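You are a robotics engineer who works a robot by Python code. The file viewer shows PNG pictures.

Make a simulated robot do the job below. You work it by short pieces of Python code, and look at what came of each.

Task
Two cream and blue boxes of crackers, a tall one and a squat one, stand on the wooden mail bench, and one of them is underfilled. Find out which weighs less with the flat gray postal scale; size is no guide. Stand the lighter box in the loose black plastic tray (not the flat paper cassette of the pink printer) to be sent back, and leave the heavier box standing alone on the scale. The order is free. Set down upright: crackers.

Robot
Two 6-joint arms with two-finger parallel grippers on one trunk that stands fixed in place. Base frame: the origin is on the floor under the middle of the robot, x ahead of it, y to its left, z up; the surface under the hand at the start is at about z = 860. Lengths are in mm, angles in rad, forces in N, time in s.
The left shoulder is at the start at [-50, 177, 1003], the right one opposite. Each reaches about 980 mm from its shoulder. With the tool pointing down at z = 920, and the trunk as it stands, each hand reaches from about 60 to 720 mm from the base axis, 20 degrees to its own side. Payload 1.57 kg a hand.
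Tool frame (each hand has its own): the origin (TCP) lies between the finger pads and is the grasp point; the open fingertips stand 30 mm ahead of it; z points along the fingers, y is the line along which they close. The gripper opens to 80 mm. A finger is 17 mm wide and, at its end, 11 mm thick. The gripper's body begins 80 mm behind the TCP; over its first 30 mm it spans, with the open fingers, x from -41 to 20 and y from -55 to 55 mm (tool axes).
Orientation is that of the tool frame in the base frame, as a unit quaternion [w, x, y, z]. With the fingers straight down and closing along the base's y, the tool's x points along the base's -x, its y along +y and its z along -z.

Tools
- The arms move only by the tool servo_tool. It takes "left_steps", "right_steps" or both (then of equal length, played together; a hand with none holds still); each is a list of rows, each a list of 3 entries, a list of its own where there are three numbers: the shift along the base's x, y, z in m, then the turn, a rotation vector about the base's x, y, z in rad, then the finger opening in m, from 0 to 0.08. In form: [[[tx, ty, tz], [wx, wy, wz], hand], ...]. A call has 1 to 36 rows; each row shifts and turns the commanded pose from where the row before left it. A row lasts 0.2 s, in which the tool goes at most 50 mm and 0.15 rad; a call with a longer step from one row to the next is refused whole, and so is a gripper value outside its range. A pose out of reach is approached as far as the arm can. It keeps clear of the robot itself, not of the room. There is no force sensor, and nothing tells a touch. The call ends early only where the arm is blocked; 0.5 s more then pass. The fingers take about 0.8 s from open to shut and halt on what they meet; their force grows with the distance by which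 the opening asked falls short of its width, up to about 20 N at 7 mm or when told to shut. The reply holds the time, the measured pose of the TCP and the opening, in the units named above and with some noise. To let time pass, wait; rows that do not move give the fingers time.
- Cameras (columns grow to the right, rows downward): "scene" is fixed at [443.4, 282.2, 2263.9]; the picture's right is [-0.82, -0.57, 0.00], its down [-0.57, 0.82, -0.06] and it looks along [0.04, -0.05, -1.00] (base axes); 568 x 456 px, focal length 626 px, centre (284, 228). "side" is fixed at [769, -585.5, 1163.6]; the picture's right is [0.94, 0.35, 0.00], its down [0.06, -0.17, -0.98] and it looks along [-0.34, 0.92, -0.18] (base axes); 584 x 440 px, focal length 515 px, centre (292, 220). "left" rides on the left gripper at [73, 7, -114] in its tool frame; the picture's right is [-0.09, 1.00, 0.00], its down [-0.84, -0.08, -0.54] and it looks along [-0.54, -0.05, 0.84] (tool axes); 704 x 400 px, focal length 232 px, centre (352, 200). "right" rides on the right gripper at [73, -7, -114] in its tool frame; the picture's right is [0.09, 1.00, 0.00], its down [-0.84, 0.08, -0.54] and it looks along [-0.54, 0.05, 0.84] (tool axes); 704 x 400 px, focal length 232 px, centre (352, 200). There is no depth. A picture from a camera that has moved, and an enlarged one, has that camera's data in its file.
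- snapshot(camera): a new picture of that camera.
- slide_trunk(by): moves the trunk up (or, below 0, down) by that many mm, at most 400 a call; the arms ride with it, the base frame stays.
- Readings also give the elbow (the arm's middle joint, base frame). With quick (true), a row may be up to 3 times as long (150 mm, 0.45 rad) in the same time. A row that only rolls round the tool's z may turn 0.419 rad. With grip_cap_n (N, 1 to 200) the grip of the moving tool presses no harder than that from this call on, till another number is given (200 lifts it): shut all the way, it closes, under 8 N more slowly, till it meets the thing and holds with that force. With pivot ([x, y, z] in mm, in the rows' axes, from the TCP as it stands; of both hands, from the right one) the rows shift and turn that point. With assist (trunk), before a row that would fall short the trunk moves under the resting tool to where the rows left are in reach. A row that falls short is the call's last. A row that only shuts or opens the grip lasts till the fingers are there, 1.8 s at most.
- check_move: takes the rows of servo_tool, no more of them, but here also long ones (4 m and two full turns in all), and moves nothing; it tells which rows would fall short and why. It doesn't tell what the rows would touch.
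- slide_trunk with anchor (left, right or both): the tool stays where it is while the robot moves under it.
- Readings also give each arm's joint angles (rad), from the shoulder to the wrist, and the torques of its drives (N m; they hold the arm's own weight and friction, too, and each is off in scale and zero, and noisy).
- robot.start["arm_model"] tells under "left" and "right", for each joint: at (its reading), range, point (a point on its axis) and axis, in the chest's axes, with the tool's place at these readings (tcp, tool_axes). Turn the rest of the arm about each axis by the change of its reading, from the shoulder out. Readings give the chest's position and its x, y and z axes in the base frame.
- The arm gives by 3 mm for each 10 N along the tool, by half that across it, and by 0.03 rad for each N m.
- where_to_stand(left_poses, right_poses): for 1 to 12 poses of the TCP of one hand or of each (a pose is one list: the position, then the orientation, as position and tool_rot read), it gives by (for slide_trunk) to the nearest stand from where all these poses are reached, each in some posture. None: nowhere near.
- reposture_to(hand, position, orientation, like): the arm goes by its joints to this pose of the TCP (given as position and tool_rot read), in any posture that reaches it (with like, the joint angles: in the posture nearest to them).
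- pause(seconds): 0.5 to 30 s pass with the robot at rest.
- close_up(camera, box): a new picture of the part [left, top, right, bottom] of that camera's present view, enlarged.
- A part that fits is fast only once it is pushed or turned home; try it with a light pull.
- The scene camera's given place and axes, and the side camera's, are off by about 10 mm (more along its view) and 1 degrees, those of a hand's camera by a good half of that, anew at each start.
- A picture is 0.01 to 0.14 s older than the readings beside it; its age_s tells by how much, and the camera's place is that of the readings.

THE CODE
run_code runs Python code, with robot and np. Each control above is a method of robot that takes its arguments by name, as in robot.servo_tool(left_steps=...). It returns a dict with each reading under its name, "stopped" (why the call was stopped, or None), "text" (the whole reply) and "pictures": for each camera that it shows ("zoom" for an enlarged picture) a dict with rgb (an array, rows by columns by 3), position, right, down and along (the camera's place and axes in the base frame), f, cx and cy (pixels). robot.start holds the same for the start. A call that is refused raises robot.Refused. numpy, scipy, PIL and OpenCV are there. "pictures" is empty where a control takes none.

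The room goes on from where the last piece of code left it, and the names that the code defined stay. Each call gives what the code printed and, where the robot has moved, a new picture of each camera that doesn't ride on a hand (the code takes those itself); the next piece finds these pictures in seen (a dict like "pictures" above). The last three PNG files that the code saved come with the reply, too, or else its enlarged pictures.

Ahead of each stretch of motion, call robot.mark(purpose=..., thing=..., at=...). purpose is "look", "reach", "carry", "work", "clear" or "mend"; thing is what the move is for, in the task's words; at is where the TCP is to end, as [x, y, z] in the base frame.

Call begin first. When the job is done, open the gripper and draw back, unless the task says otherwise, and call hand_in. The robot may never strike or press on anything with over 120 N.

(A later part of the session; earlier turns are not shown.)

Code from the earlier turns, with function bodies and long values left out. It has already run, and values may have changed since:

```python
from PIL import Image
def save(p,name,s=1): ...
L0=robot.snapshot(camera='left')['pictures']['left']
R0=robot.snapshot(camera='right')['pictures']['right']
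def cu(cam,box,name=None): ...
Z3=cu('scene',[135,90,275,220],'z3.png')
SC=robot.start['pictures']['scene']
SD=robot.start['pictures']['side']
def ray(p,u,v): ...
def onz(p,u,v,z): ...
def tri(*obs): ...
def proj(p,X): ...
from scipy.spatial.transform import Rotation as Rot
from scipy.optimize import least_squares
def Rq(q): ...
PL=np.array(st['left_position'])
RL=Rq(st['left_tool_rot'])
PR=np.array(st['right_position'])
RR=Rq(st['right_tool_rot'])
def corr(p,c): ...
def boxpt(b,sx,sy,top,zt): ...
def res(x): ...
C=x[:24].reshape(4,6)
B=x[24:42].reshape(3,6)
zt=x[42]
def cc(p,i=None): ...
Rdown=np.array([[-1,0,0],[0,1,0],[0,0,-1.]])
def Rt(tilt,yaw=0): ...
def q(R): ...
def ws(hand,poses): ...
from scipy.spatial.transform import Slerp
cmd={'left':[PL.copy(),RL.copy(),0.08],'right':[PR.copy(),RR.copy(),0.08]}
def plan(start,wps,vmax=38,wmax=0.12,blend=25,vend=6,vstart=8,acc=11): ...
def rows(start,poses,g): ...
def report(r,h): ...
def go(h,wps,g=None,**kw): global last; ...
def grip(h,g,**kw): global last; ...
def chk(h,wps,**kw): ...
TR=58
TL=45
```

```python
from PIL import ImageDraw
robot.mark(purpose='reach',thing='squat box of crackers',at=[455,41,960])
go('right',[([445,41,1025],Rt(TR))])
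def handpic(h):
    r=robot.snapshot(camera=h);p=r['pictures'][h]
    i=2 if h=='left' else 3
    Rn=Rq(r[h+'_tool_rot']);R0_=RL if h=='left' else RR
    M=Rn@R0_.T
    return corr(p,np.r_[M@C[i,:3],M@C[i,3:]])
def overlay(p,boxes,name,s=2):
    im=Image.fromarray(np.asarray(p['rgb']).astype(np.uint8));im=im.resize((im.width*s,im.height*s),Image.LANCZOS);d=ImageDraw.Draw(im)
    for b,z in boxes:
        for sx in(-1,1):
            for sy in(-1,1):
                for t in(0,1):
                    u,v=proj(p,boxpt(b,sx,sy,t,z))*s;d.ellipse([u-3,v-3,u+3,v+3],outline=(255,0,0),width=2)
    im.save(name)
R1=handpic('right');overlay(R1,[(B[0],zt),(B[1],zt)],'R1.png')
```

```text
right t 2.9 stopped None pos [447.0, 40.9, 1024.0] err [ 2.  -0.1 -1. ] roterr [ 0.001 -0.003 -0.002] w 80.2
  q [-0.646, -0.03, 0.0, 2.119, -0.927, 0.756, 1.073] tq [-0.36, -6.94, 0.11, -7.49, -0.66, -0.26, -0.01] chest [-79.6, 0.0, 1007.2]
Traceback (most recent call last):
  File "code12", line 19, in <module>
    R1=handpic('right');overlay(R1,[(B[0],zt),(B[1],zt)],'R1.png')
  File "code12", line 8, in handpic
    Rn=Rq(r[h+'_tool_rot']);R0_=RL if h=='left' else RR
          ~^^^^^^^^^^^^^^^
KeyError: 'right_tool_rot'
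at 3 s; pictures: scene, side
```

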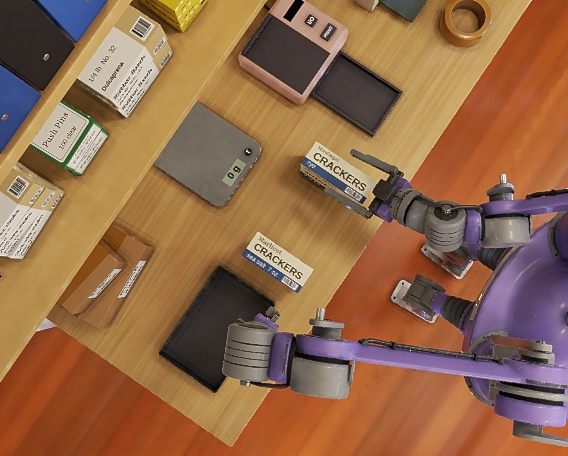

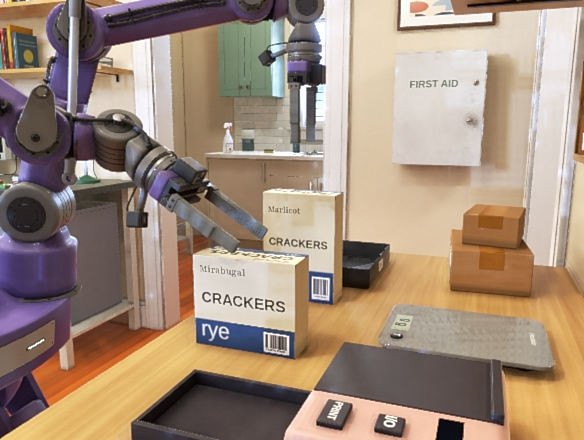

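```python
def handpic(h):
    p=robot.snapshot(camera=h)['pictures'][h]
    i=2 if h=='left' else 3;p0=L0 if h=='left' else R0
    ax=lambda p:np.array([p['right'],p['down'],p['along']]).T
    M=ax(p)@ax(p0).T
    return corr(p,np.r_[M@C[i,:3],M@C[i,3:]])
R1=handpic('right');overlay(R1,[(B[0],zt),(B[1],zt)],'R1.png')
Z=cu('side',[110,130,330,300],'z.png')
```

```text
side [110, 130, 330, 300] (440, 584, 3) 1333.9 478.4 232.9
at 3 s; pictures: R1.png, z.png
```

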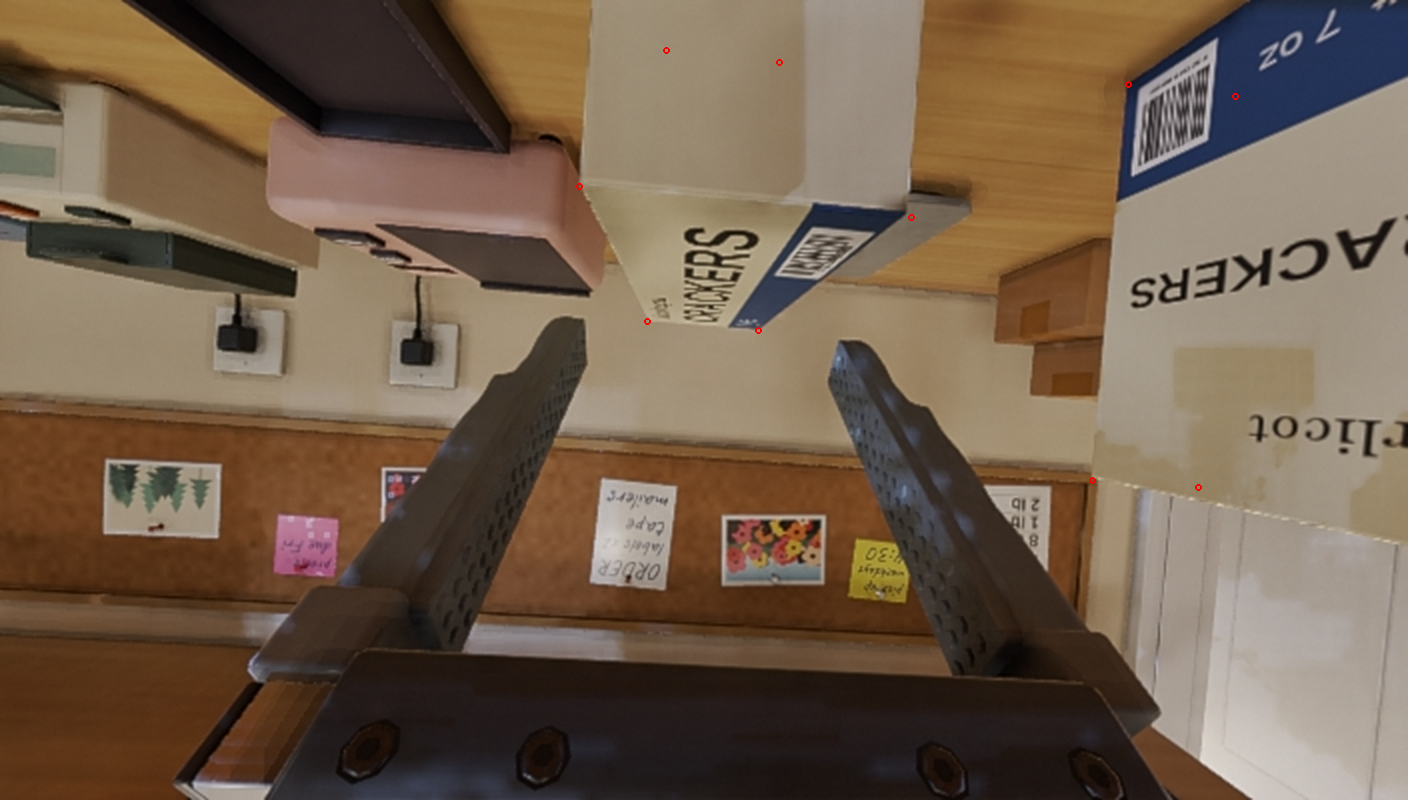

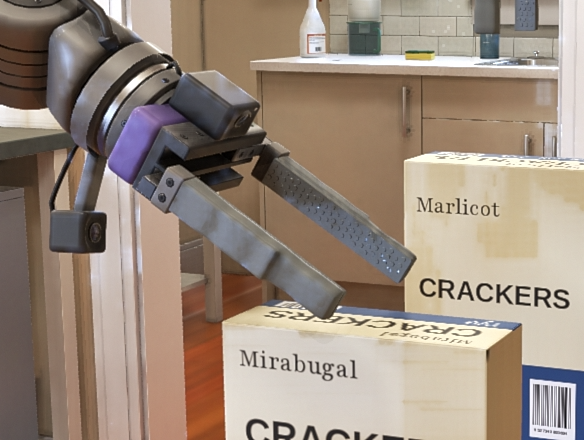

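```python
robot.mark(purpose='reach',thing='squat box of crackers',at=[455,41,960])
go('right',[([453,41,960],Rt(TR))],vmax=25)
grip('right',0.0)
Z=cu('side',[110,170,330,380],'z.png')
```

```text
right t 4.4 stopped None pos [455.6, 40.5, 960.6] err [ 2.6 -0.5  0.6] roterr [ 0.002  0.    -0.003] w 80.2
  q [-0.618, 0.147, 0.0, 2.356, -0.908, 0.733, 1.047] tq [-0.63, -8.54, 0.45, -7.15, -0.62, -0.25, -0.02] chest [-79.6, 0.0, 1007.2]
right t 5.5 stopped None pos [455.5, 40.7, 960.9] err [ 2.5 -0.3  0.9] roterr [ 0.002  0.    -0.003] w 53.8
  q [-0.618, 0.147, 0.0, 2.354, -0.909, 0.735, 1.047] tq [-0.53, -7.47, 0.18, -6.12, -0.9, -0.48, 0.11] chest [-79.6, 0.0, 1007.2]
side [110, 170, 330, 380] (440, 584, 3) 1079.8 442.9 104.8
at 6 s; pictures: scene, side, z.png
```

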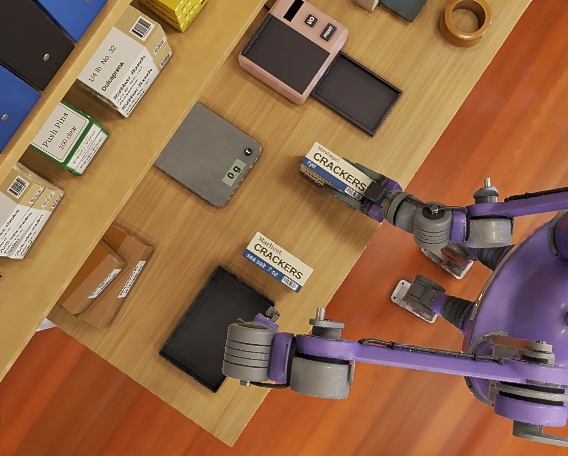

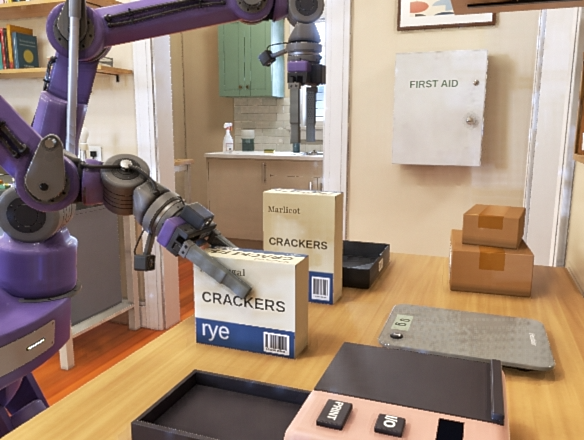

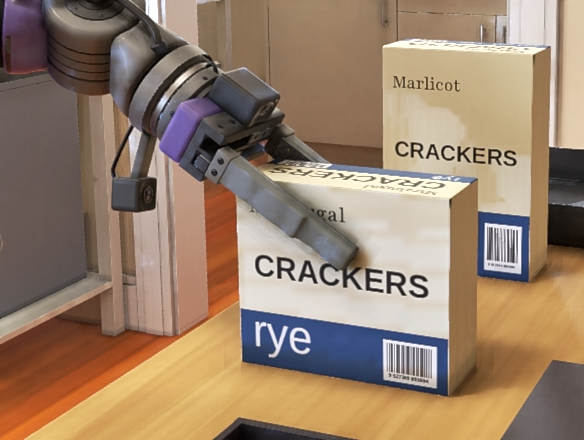

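```python
robot.mark(purpose='carry',thing='squat box of crackers',at=[751,149,979])
go('right',[([456,42,1012],Rt(TR)),([748,149,1016],Rt(TR)),([749,149,990],Rt(TR))],blend=28)
def cfix(p,i): return corr(p,C[i])
Z=cfix(cu('side',[340,190,580,380]),1)
tp=np.array(last['right_position'])
overlay(Z,[(np.r_[tp[0]+14,tp[1],B[1][2:]],tp[2]-101.1)],'z.png')
```

```text
right t 8.8 stopped None pos [750.5, 150.1, 990.5] err [1.5 1.1 0.5] roterr [ 0.001  0.    -0.002] w 53.8
  q [-0.503, 0.874, 0.0, 1.682, -0.817, 0.648, 0.929] tq [-2.34, -19.58, 0.3, -9.19, -0.76, -0.67, 0.01] chest [-79.5, 0.0, 1007.2]
side [340, 190, 580, 380] (440, 584, 3) 1193.5 -92.2 69.5
at 9 s; pictures: scene, side, z.png
```

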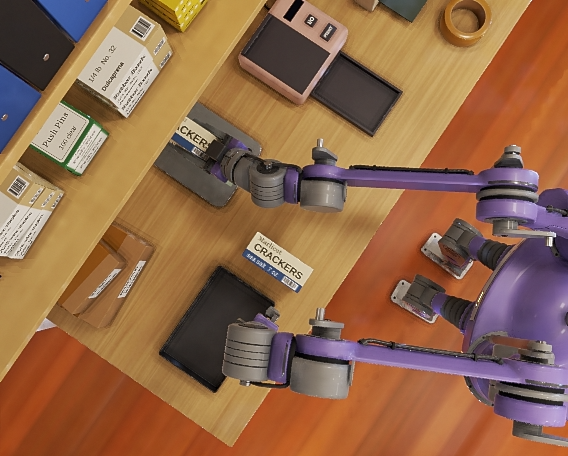

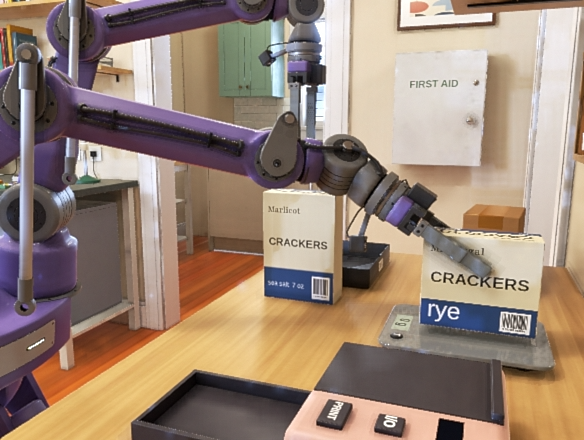

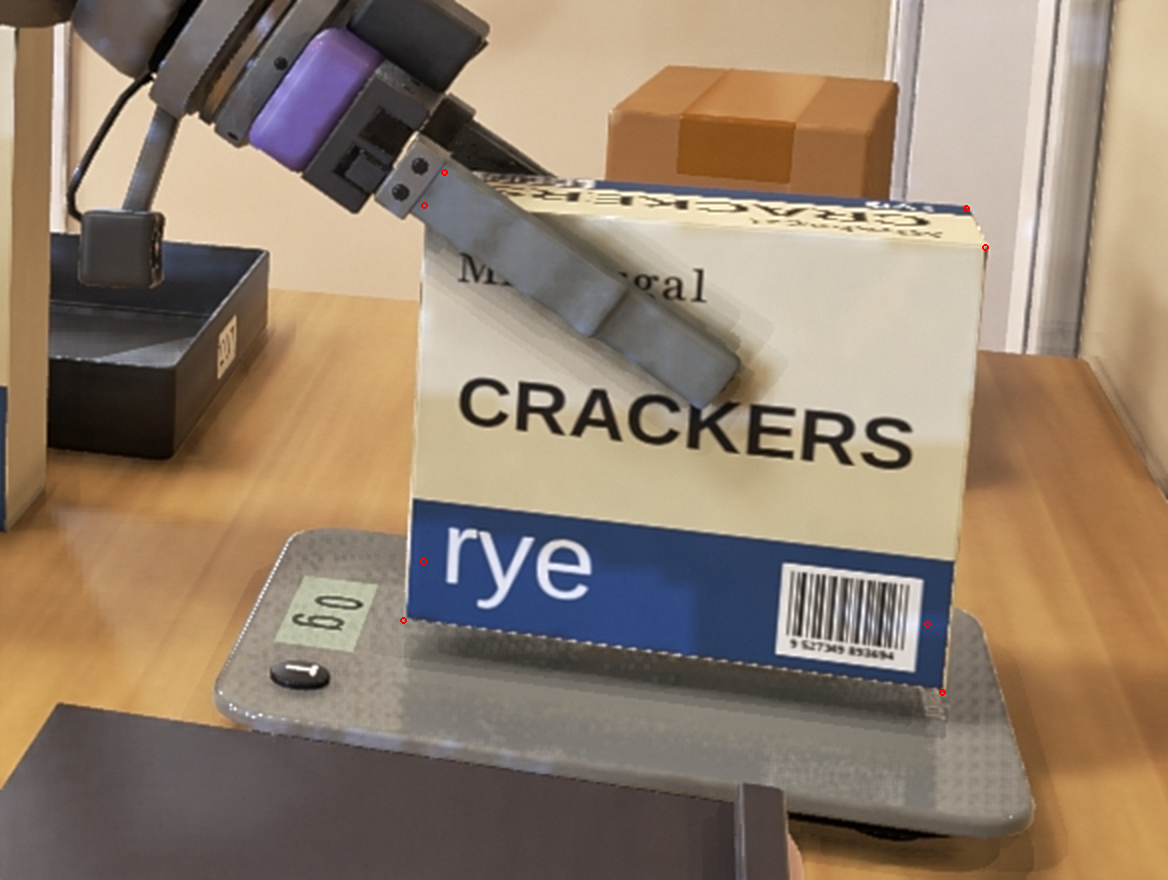

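```python
go('right',[([749,149,978],Rt(TR))],vmax=8,vstart=6,vend=3)
def disp(name):
    p=robot.close_up(camera='side',box=[375,300,435,345])['pictures']['zoom']
    im=Image.fromarray(np.asarray(p['rgb']).astype(np.uint8))
    pc=corr(p,C[1])
    import cv2
    src=np.float32([proj(pc,X) for X in([684,190,878],[684,110,878],[644,110,878],[644,190,878])])
    H=cv2.getPerspectiveTransform(src,np.float32([[0,0],[560,0],[560,280],[0,280]]))
    w=cv2.warpPerspective(np.asarray(im),H,(560,280),flags=cv2.INTER_CUBIC)
    o=Image.new('RGB',(im.width+560,im.height));o.paste(im,(0,0));o.paste(Image.fromarray(w),(im.width,80));o.save(name)
disp('d0.png')
robot.mark(purpose='work',thing='squat box of crackers (weigh it on the postal scale)',at=[751,149,979])
grip('right',0.08)
robot.pause(seconds=1.0)
disp('d1.png')
```

```text
right t 9.6 stopped None pos [750.1, 148.3, 978.9] err [ 1.1 -0.7  0.9] roterr [ 0.001  0.    -0.002] w 53.8
  q [-0.501, 0.883, 0.0, 1.714, -0.817, 0.646, 0.929] tq [-0.3, -18.9, 0.09, -9.18, -0.82, -0.51, 0.05] chest [-79.5, 0.0, 1007.3]
right t 10.3 stopped None pos [749.9, 148.3, 978.9] err [ 0.9 -0.7  0.9] roterr [-0.001  0.    -0.003] w 79.9
  q [-0.501, 0.883, 0.0, 1.714, -0.815, 0.646, 0.927] tq [-1.55, -18.1, 0.58, -8.29, -0.59, -0.41, 0.05] chest [-79.6, 0.0, 1007.2]
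at 11 s; pictures: scene, side, d0.png, d1.png
```

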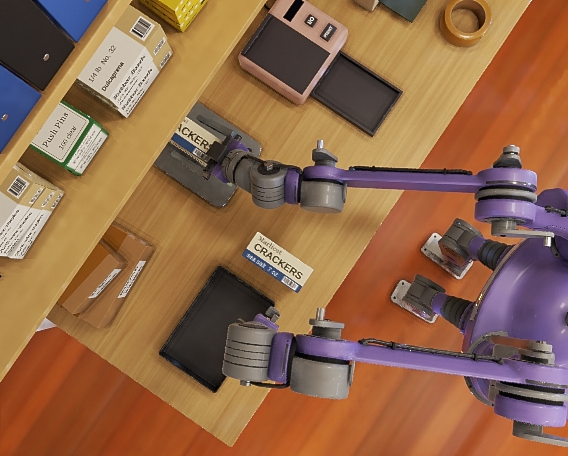

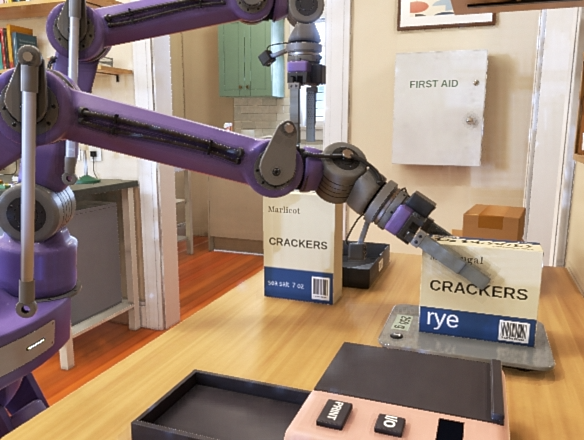

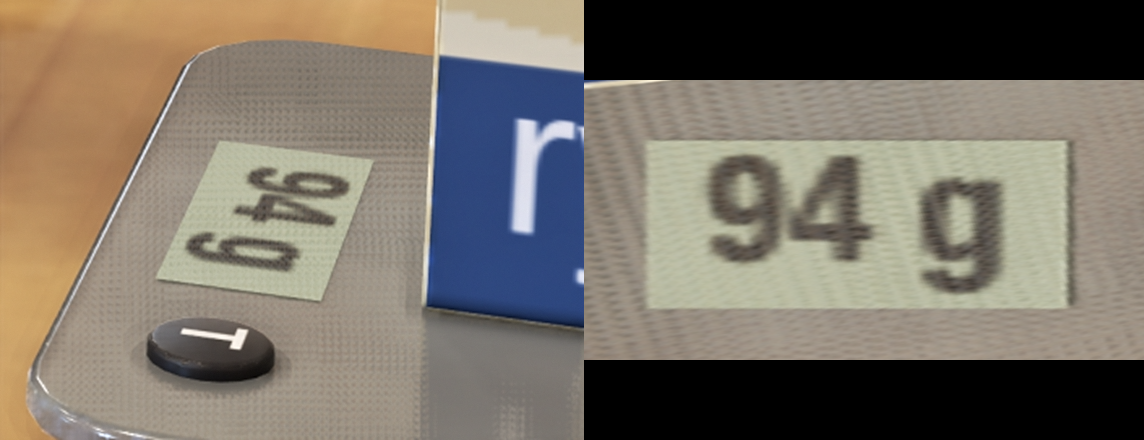

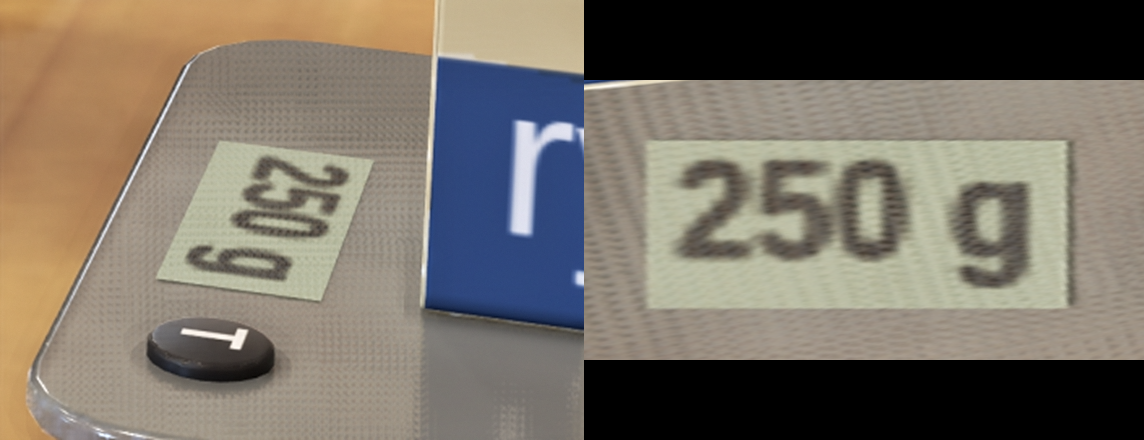

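```python
robot.pause(seconds=0.5)
disp('d1.png')
R2=handpic('right');save(R2,'R2.png',1.5)
```

```text
at 12 s; pictures: scene, side, d1.png, R2.png
```

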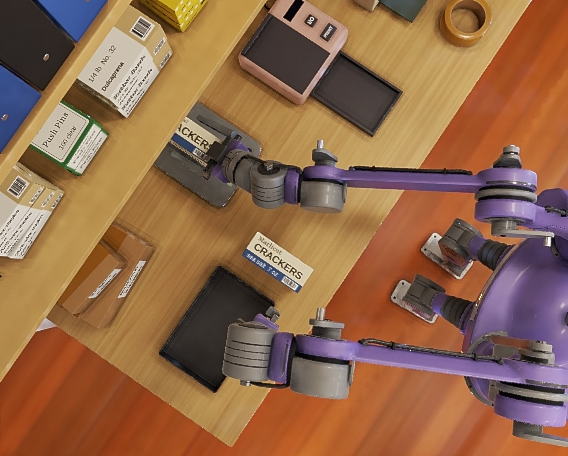

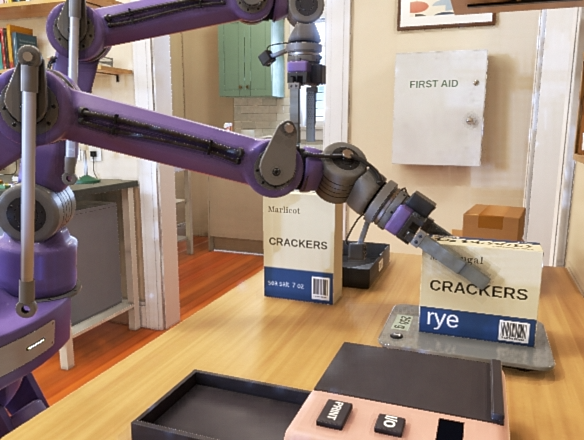

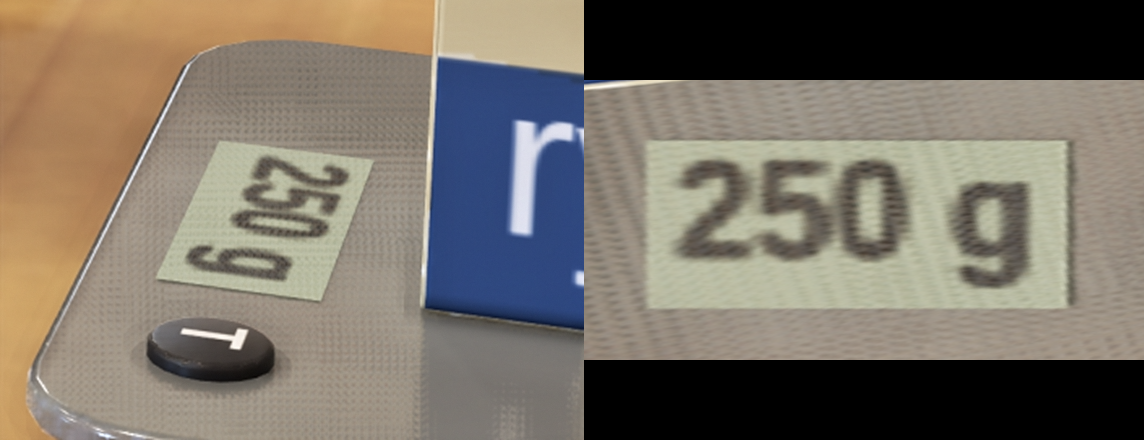

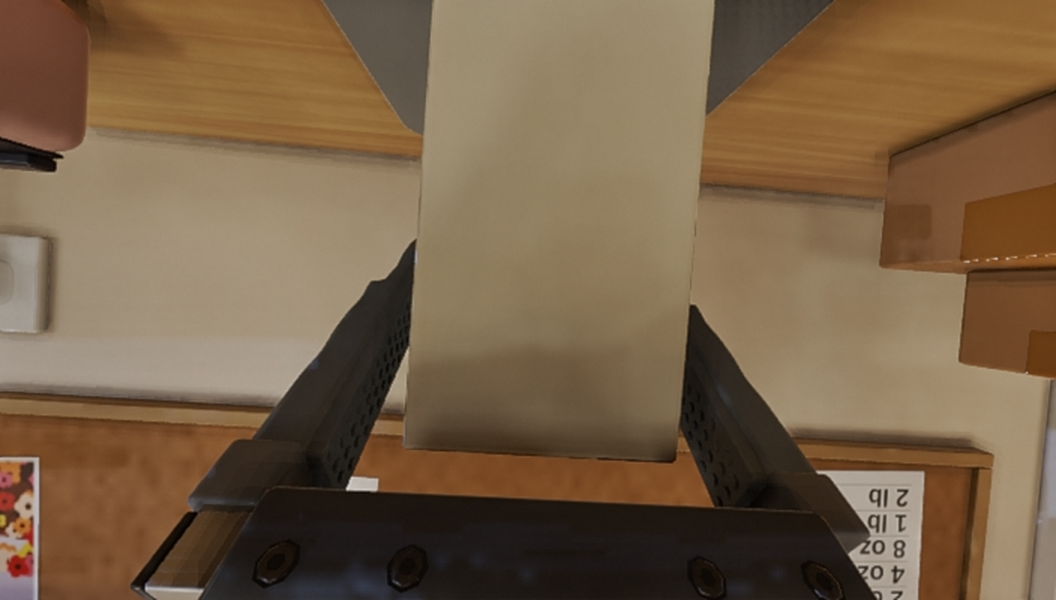

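```python
robot.mark(purpose='carry',thing='squat box of crackers (off the scale, held aside)',at=[540,5,1016])
grip('right',0.0)
go('right',[([746,149,1016],Rt(TR)),([540,5,1016],Rt(TR))],blend=25)
robot.mark(purpose='reach',thing='tall box of crackers',at=[462,260,1020])
go('left',[([452,260.5,1092],Rt(TL))])
L1=handpic('left');overlay(L1,[(B[0],zt),(B[2],zt)],'L1.png')
disp('d1.png')
```

```text
right t 13.0 stopped None pos [749.9, 148.3, 979.0] err [ 0.9 -0.7  1. ] roterr [ 0.002  0.    -0.003] w 53.8
  q [-0.501, 0.883, 0.0, 1.712, -0.815, 0.646, 0.927] tq [-0.79, -18.23, 0.38, -8.72, -0.64, -0.4, 0.02] chest [-79.6, 0.0, 1007.2]
right t 15.8 stopped None pos [539.7, 4.6, 1019.6] err [-0.3 -0.4  3.6] roterr [0.001 0.005 0.003] w 56.1
  q [-0.438, 0.134, 0.0, 2.084, -0.744, 0.6, 0.841] tq [-0.71, -9.61, 0.5, -7.63, -0.81, -0.55, 0.15] chest [-79.6, 0.1, 1007.2]
left t 18.5 stopped None pos [451.5, 261.9, 1093.8] err [-0.5  1.4  1.8] roterr [0.001 0.001 0.003] w 80.1
  q [0.264, -0.272, 0.0, 1.698, 0.326, 0.698, -0.417] tq [0.27, -5.18, 1.23, -16.22, 0.37, -0.54, 0.03] chest [-79.6, 0.0, 1007.2]
at 18 s; pictures: scene, side, L1.png, d1.png
```

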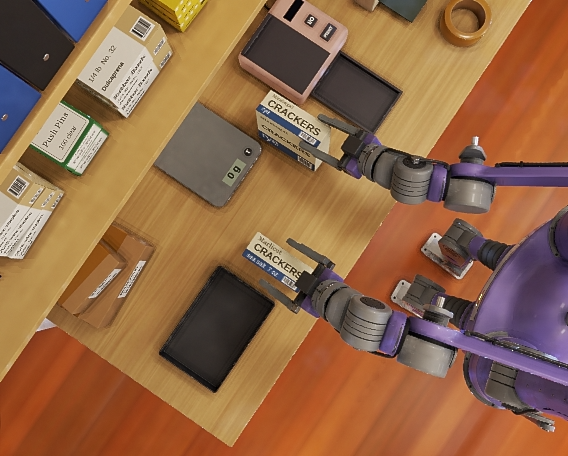

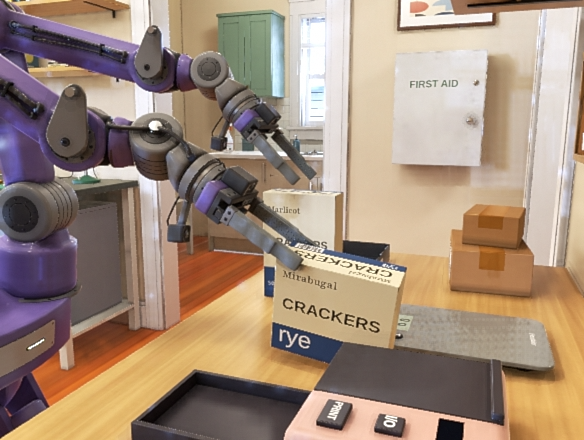

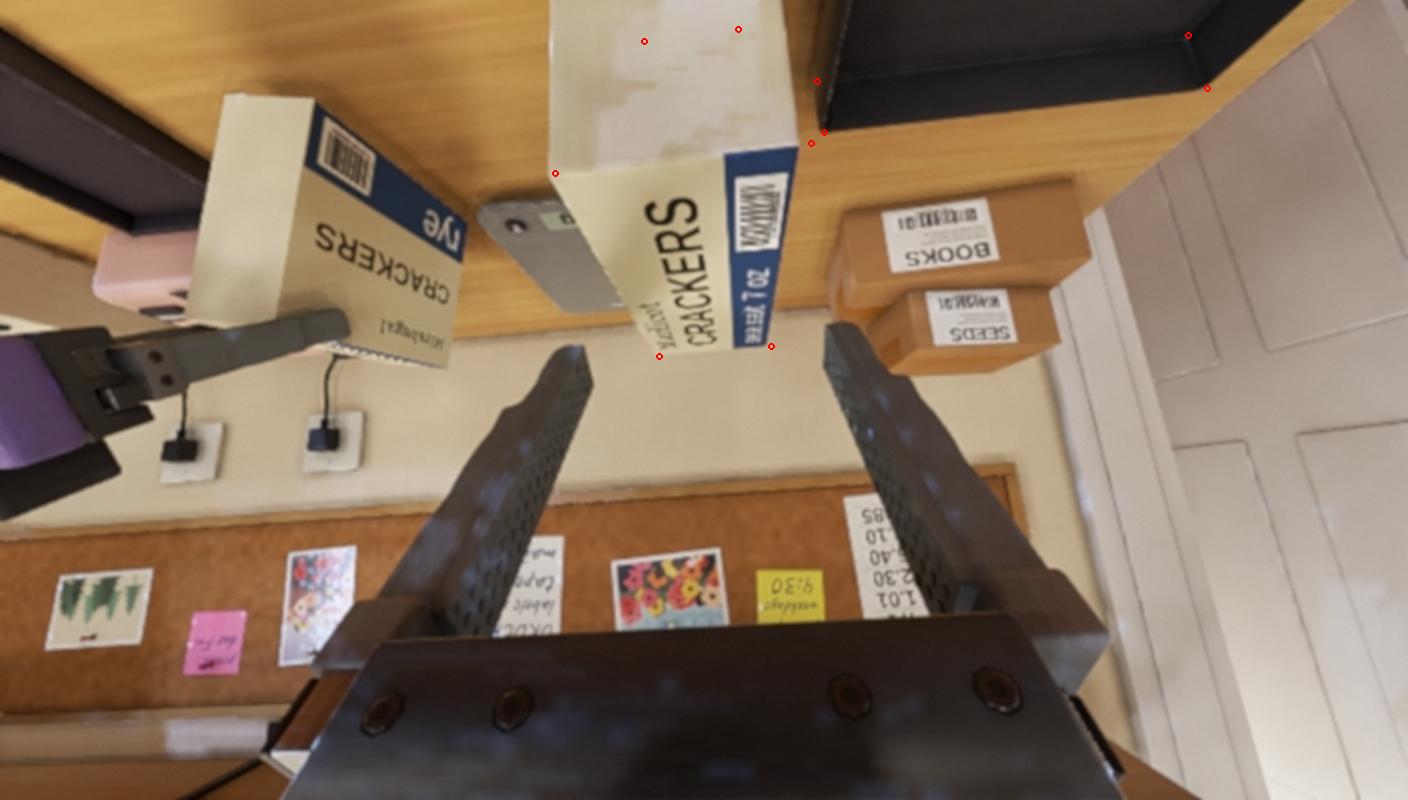

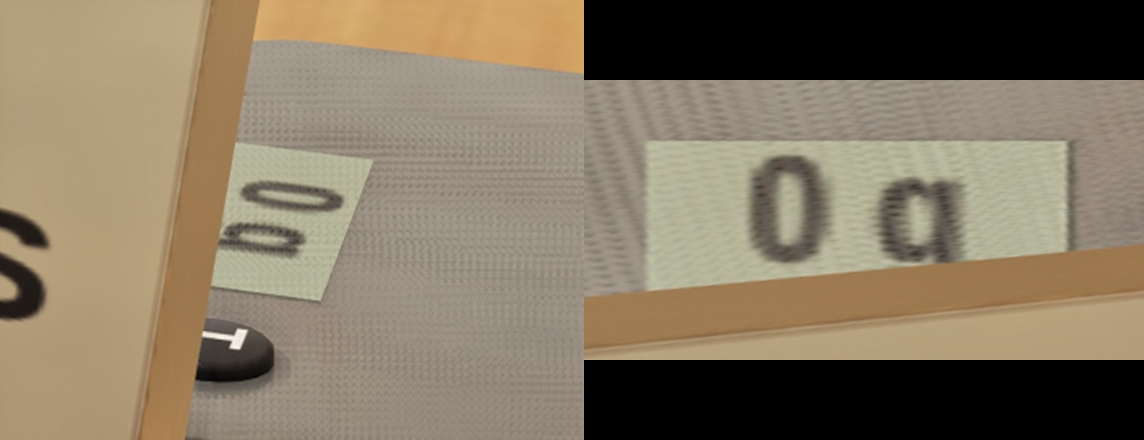

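```python
Za=cfix(cu('side',[220,200,440,390]),1);save(Za,'za.png',2)
Zb=cfix(cu('scene',[220,50,390,200]),0);save(Zb,'zb.png',2)
R3=handpic('right');save(R3,'R3.png',2)
print(last['text'])
```

```text
side [220, 200, 440, 390] (440, 584, 3) 1193.5 204.0 46.3
scene [220, 50, 390, 200] (456, 568, 3) 1904.3 220.2 541.1
clock: 18.5
left_position: [451.5, 261.9, 1093.8]
left_tool_rot: [0.382, -0.001, 0.924, 0.001]
left_gripper_width: 80.1
left_joint angles: [0.264, -0.272, 0.0, 1.698, 0.326, 0.698, -0.417]
left_joint torques: [0.27, -5.18, 1.23, -16.22, 0.37, -0.54, 0.03]
left_elbow: [-93.9, 152.4, 1342.9]
right_position: [539.6, 4.6, 1019.5]
right_tool_rot: [0.483, 0.0, 0.876, 0.0]
right_gripper_width: 56.1
right_joint angles: [-0.44, 0.136, 0.0, 2.084, -0.747, 0.6, 0.843]
right_joint torques: [0.12, -9.25, 0.13, -8.58, -0.6, -0.54, 0.04]
right_elbow: [34.4, -156.2, 1333.1]
left joints allow a turn about the tool's z of: [2.618, -3.316]
trunk travel left (down, up): [-284.0, 43.0]
chest position: [-79.6, 0.0, 1007.2]
chest axes: [[0.9911, 0.0, -0.1329], [0.0, 1.0, 0.0], [0.1329, 0.0, 0.9911]]
at 18 s; pictures: za.png, zb.png, R3.png
```

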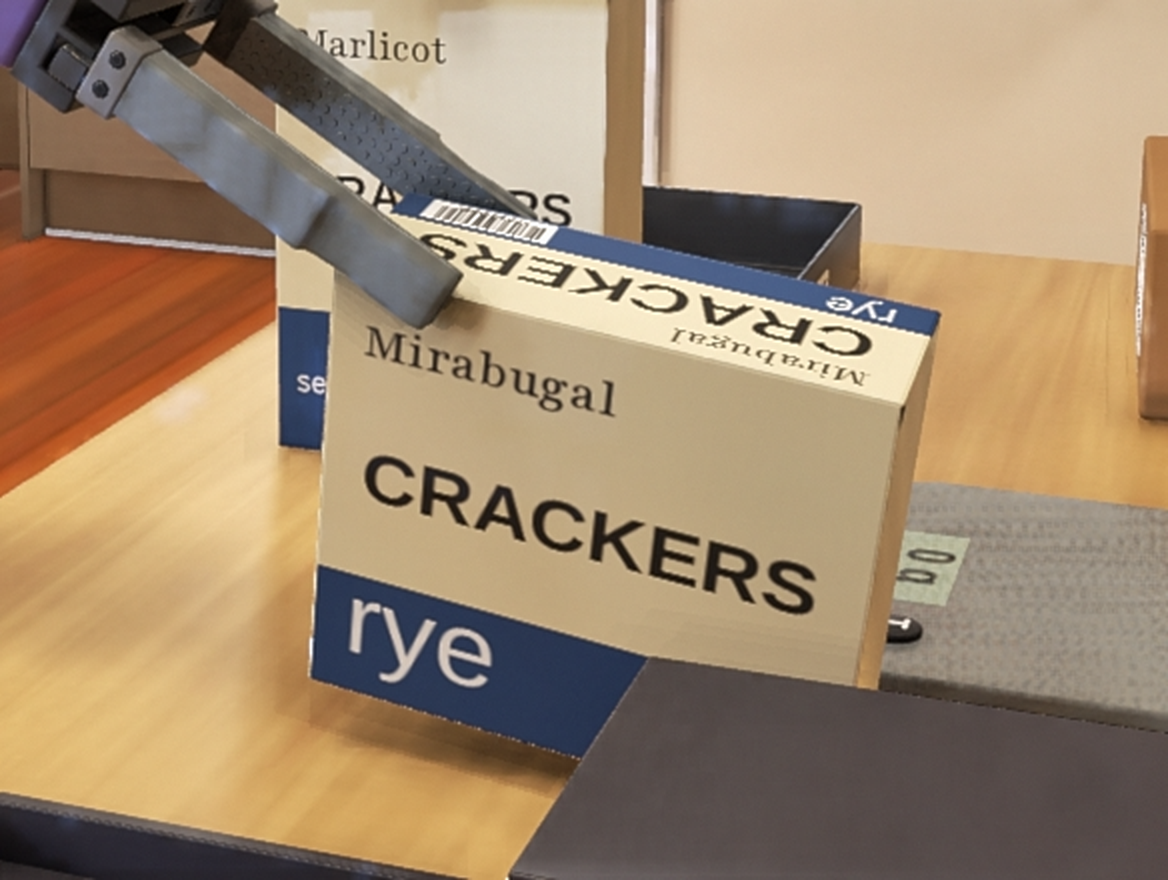

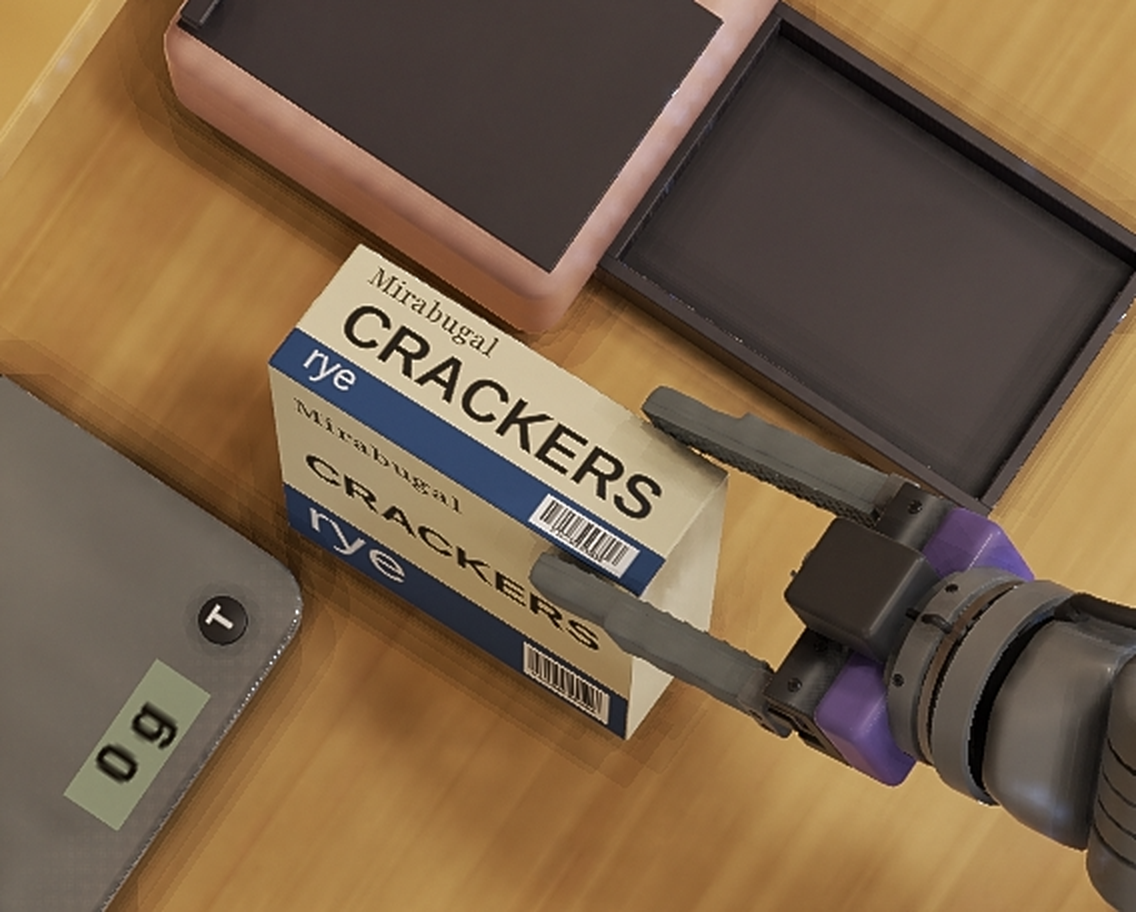

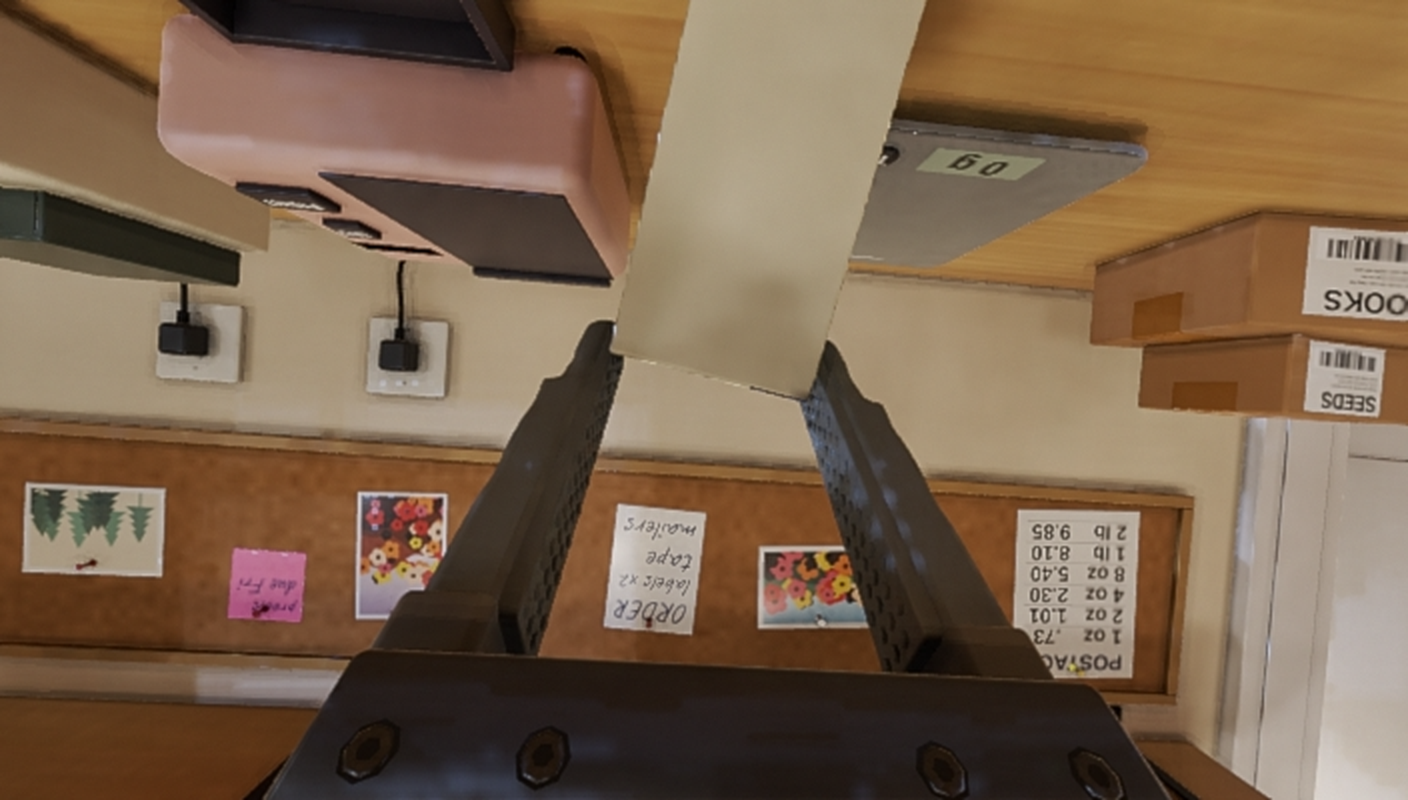

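```python
l,w,h=B[1][3:]
def bp(x,sx,sy,sz): return x[:3]+Rot.from_rotvec(x[3:6]).as_matrix()@np.array([sx*l/2,sy*w/2,sz*h/2])
O=[(Za,1,-1,1,904,404),(Za,1,1,1,940,311),(Za,-1,1,1,409,194),(Za,-1,-1,-1,310,679),
(Zb,1,-1,1,359,244),(Zb,1,1,1,269,362),(Zb,-1,-1,1,728,474),(Zb,-1,1,1,640,594),(Zb,-1,1,-1,626,739),(Zb,1,1,-1,290,525),
(R3,-1,-1,1,611,352),(R3,-1,1,1,806,400),(L1,-1,-1,-1,226,94),(L1,-1,1,-1,315,98),(L1,1,1,-1,467,220),(L1,1,1,1,446,367)]
f=lambda x:np.concatenate([(proj(p,bp(x,a,b,c))-np.array([u,v])/2)*232/p['f']*(3 if p['f']>500 else 1) for p,a,b,c,u,v in O])
s=least_squares(f,[600,15,935,0,0.1,0],loss='soft_l1');xb=s.x
print(xb,f(xb).round(1))
print(Rot.from_rotvec(xb[3:]).as_euler('xyz',degrees=True))
for a in(-1,1):
  for b in(-1,1):
    for c in(-1,1):print(a,b,c,bp(xb,a,b,c).round(1))
print('T now',onz(Zb,222/2,620/2,880),'before',onz(cc(Z3),435,217,880))
print('printer corner now',onz(Zb,551/2,270/2,930),'before',onz(cc(SC),755/2.5,233/2.5,930), onz(Zb,545/2,335/2,870), onz(Zb,175/2,95/2,900))
pp=plan([np.array([749,149,978.]),Rt(TR)],[([746,149,1016],Rt(TR)),([540,5,1016],Rt(TR))],blend=25);print(np.array([p for p,_ in pp]).round())
```

```text
[599.506  14.378 936.378   0.178   0.121  -0.008] [-0.   1.1  0.3  0.8 -0.2  1.7  1.1  2.5  0.4 -0.3 -0.1  0.1  0.5 -0.3 -0.2  0.6 -0.5  0.2 -0.8 -0.2 -1.6  1.2  2.5  3.2 -0.5 -1.  -0.1 -0.9  1.3
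  1.9  0.7  1.4]
[10.223  6.962  0.189]
-1 -1 -1 [517.3  -1.1 877.7]
-1 -1 1 [ 532.8  -23.9 1003.6]
-1 1 -1 [518.3  52.2 887.2]
-1 1 1 [ 533.7   29.4 1013.1]
1 -1 -1 [665.3  -0.6 859.6]
1 -1 1 [680.7 -23.4 985.5]
1 1 -1 [666.3  52.7 869.2]
1 1 1 [681.7  29.9 995.1]
T now [663.611  96.513 880.   ] before [663.821  96.316 880.   ]
printer corner now [630.146 -64.981 930.   ] before [631.965 -66.943 930.   ] [626.709 -58.419 870.   ] [782.594 -49.445 900.   ]
[[ 748.  149.  985.]
 [ 746.  148. 1001.]
 [ 734.  141. 1014.]
 [ 708.  122. 1016.]
 [ 680.  103. 1016.]
 [ 652.   83. 1016.]
 [ 624.   64. 1016.]
 [ 596.   44. 1016.]
 [ 573.   28. 1016.]
 [ 555.   16. 1016.]
 [ 544.    8. 1016.]
 [ 540.    5. 1016.]]
at 18 s; pictures: none, as the robot has not moved
```

```python
Rb=Rot.from_rotvec(xb[3:]).as_matrix();c0=bp(xb,1,-1,-1)
pm=np.array(last['right_position']);Rm=Rq(last['right_tool_rot'])
ps=[]
for a in (0.08,0.25,0.47,0.69,0.86,0.96,1.0):
    Q=Rot.from_rotvec(-a*xb[3:]).as_matrix()
    ps.append((cmd['right'][0]+(c0+Q@(pm-c0)-pm)+np.array([0,0,2.0*a]),Q@cmd['right'][1]))
print(ps[-1])
rw=rows(cmd['right'],ps,0.0)
print(robot.check_move(right_steps=rw)['text'])
robot.mark(purpose='mend',thing='squat box of crackers (slipped in the fingers; stand it on the bench)',at=[float(v) for v in ps[-1][0].round()])
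last=robot.servo_tool(right_steps=rw);cmd['right']=[ps[-1][0],ps[-1][1],0.0];report(last,'right')
bs=np.r_[c0[0]-l/2,c0[1]+w/2,0,l,w,h]
Za=cfix(cu('side',[220,200,440,390]),1);overlay(Za,[(bs,zt)],'za.png')
R3=handpic('right');overlay(R3,[(bs,zt)],'R3.png')
L2=handpic('left');overlay(L2,[(bs,zt)],'L2.png')
```

```text
(array([521.566,  30.787, 998.311]), array([[-0.423,  0.003,  0.906],
       [-0.159,  0.984, -0.078],
       [-0.892, -0.177, -0.416]]))
every row is in reach
right t 20.2 stopped None pos [522.6, 30.0, 998.1] err [ 1.  -0.8 -0.2] roterr [-0.002 -0.    -0.002] w 55.7
  q [-0.559, 0.223, 0.0, 2.25, -1.101, 0.696, 1.014] tq [-1.12, -9.83, 0.79, -7.02, -1.08, -0.32, -0.02] chest [-79.5, 0.1, 1007.2]
side [220, 200, 440, 390] (440, 584, 3) 1193.5 204.0 46.3
at 20 s; pictures: scene, side, za.png, R3.png, L2.png
```

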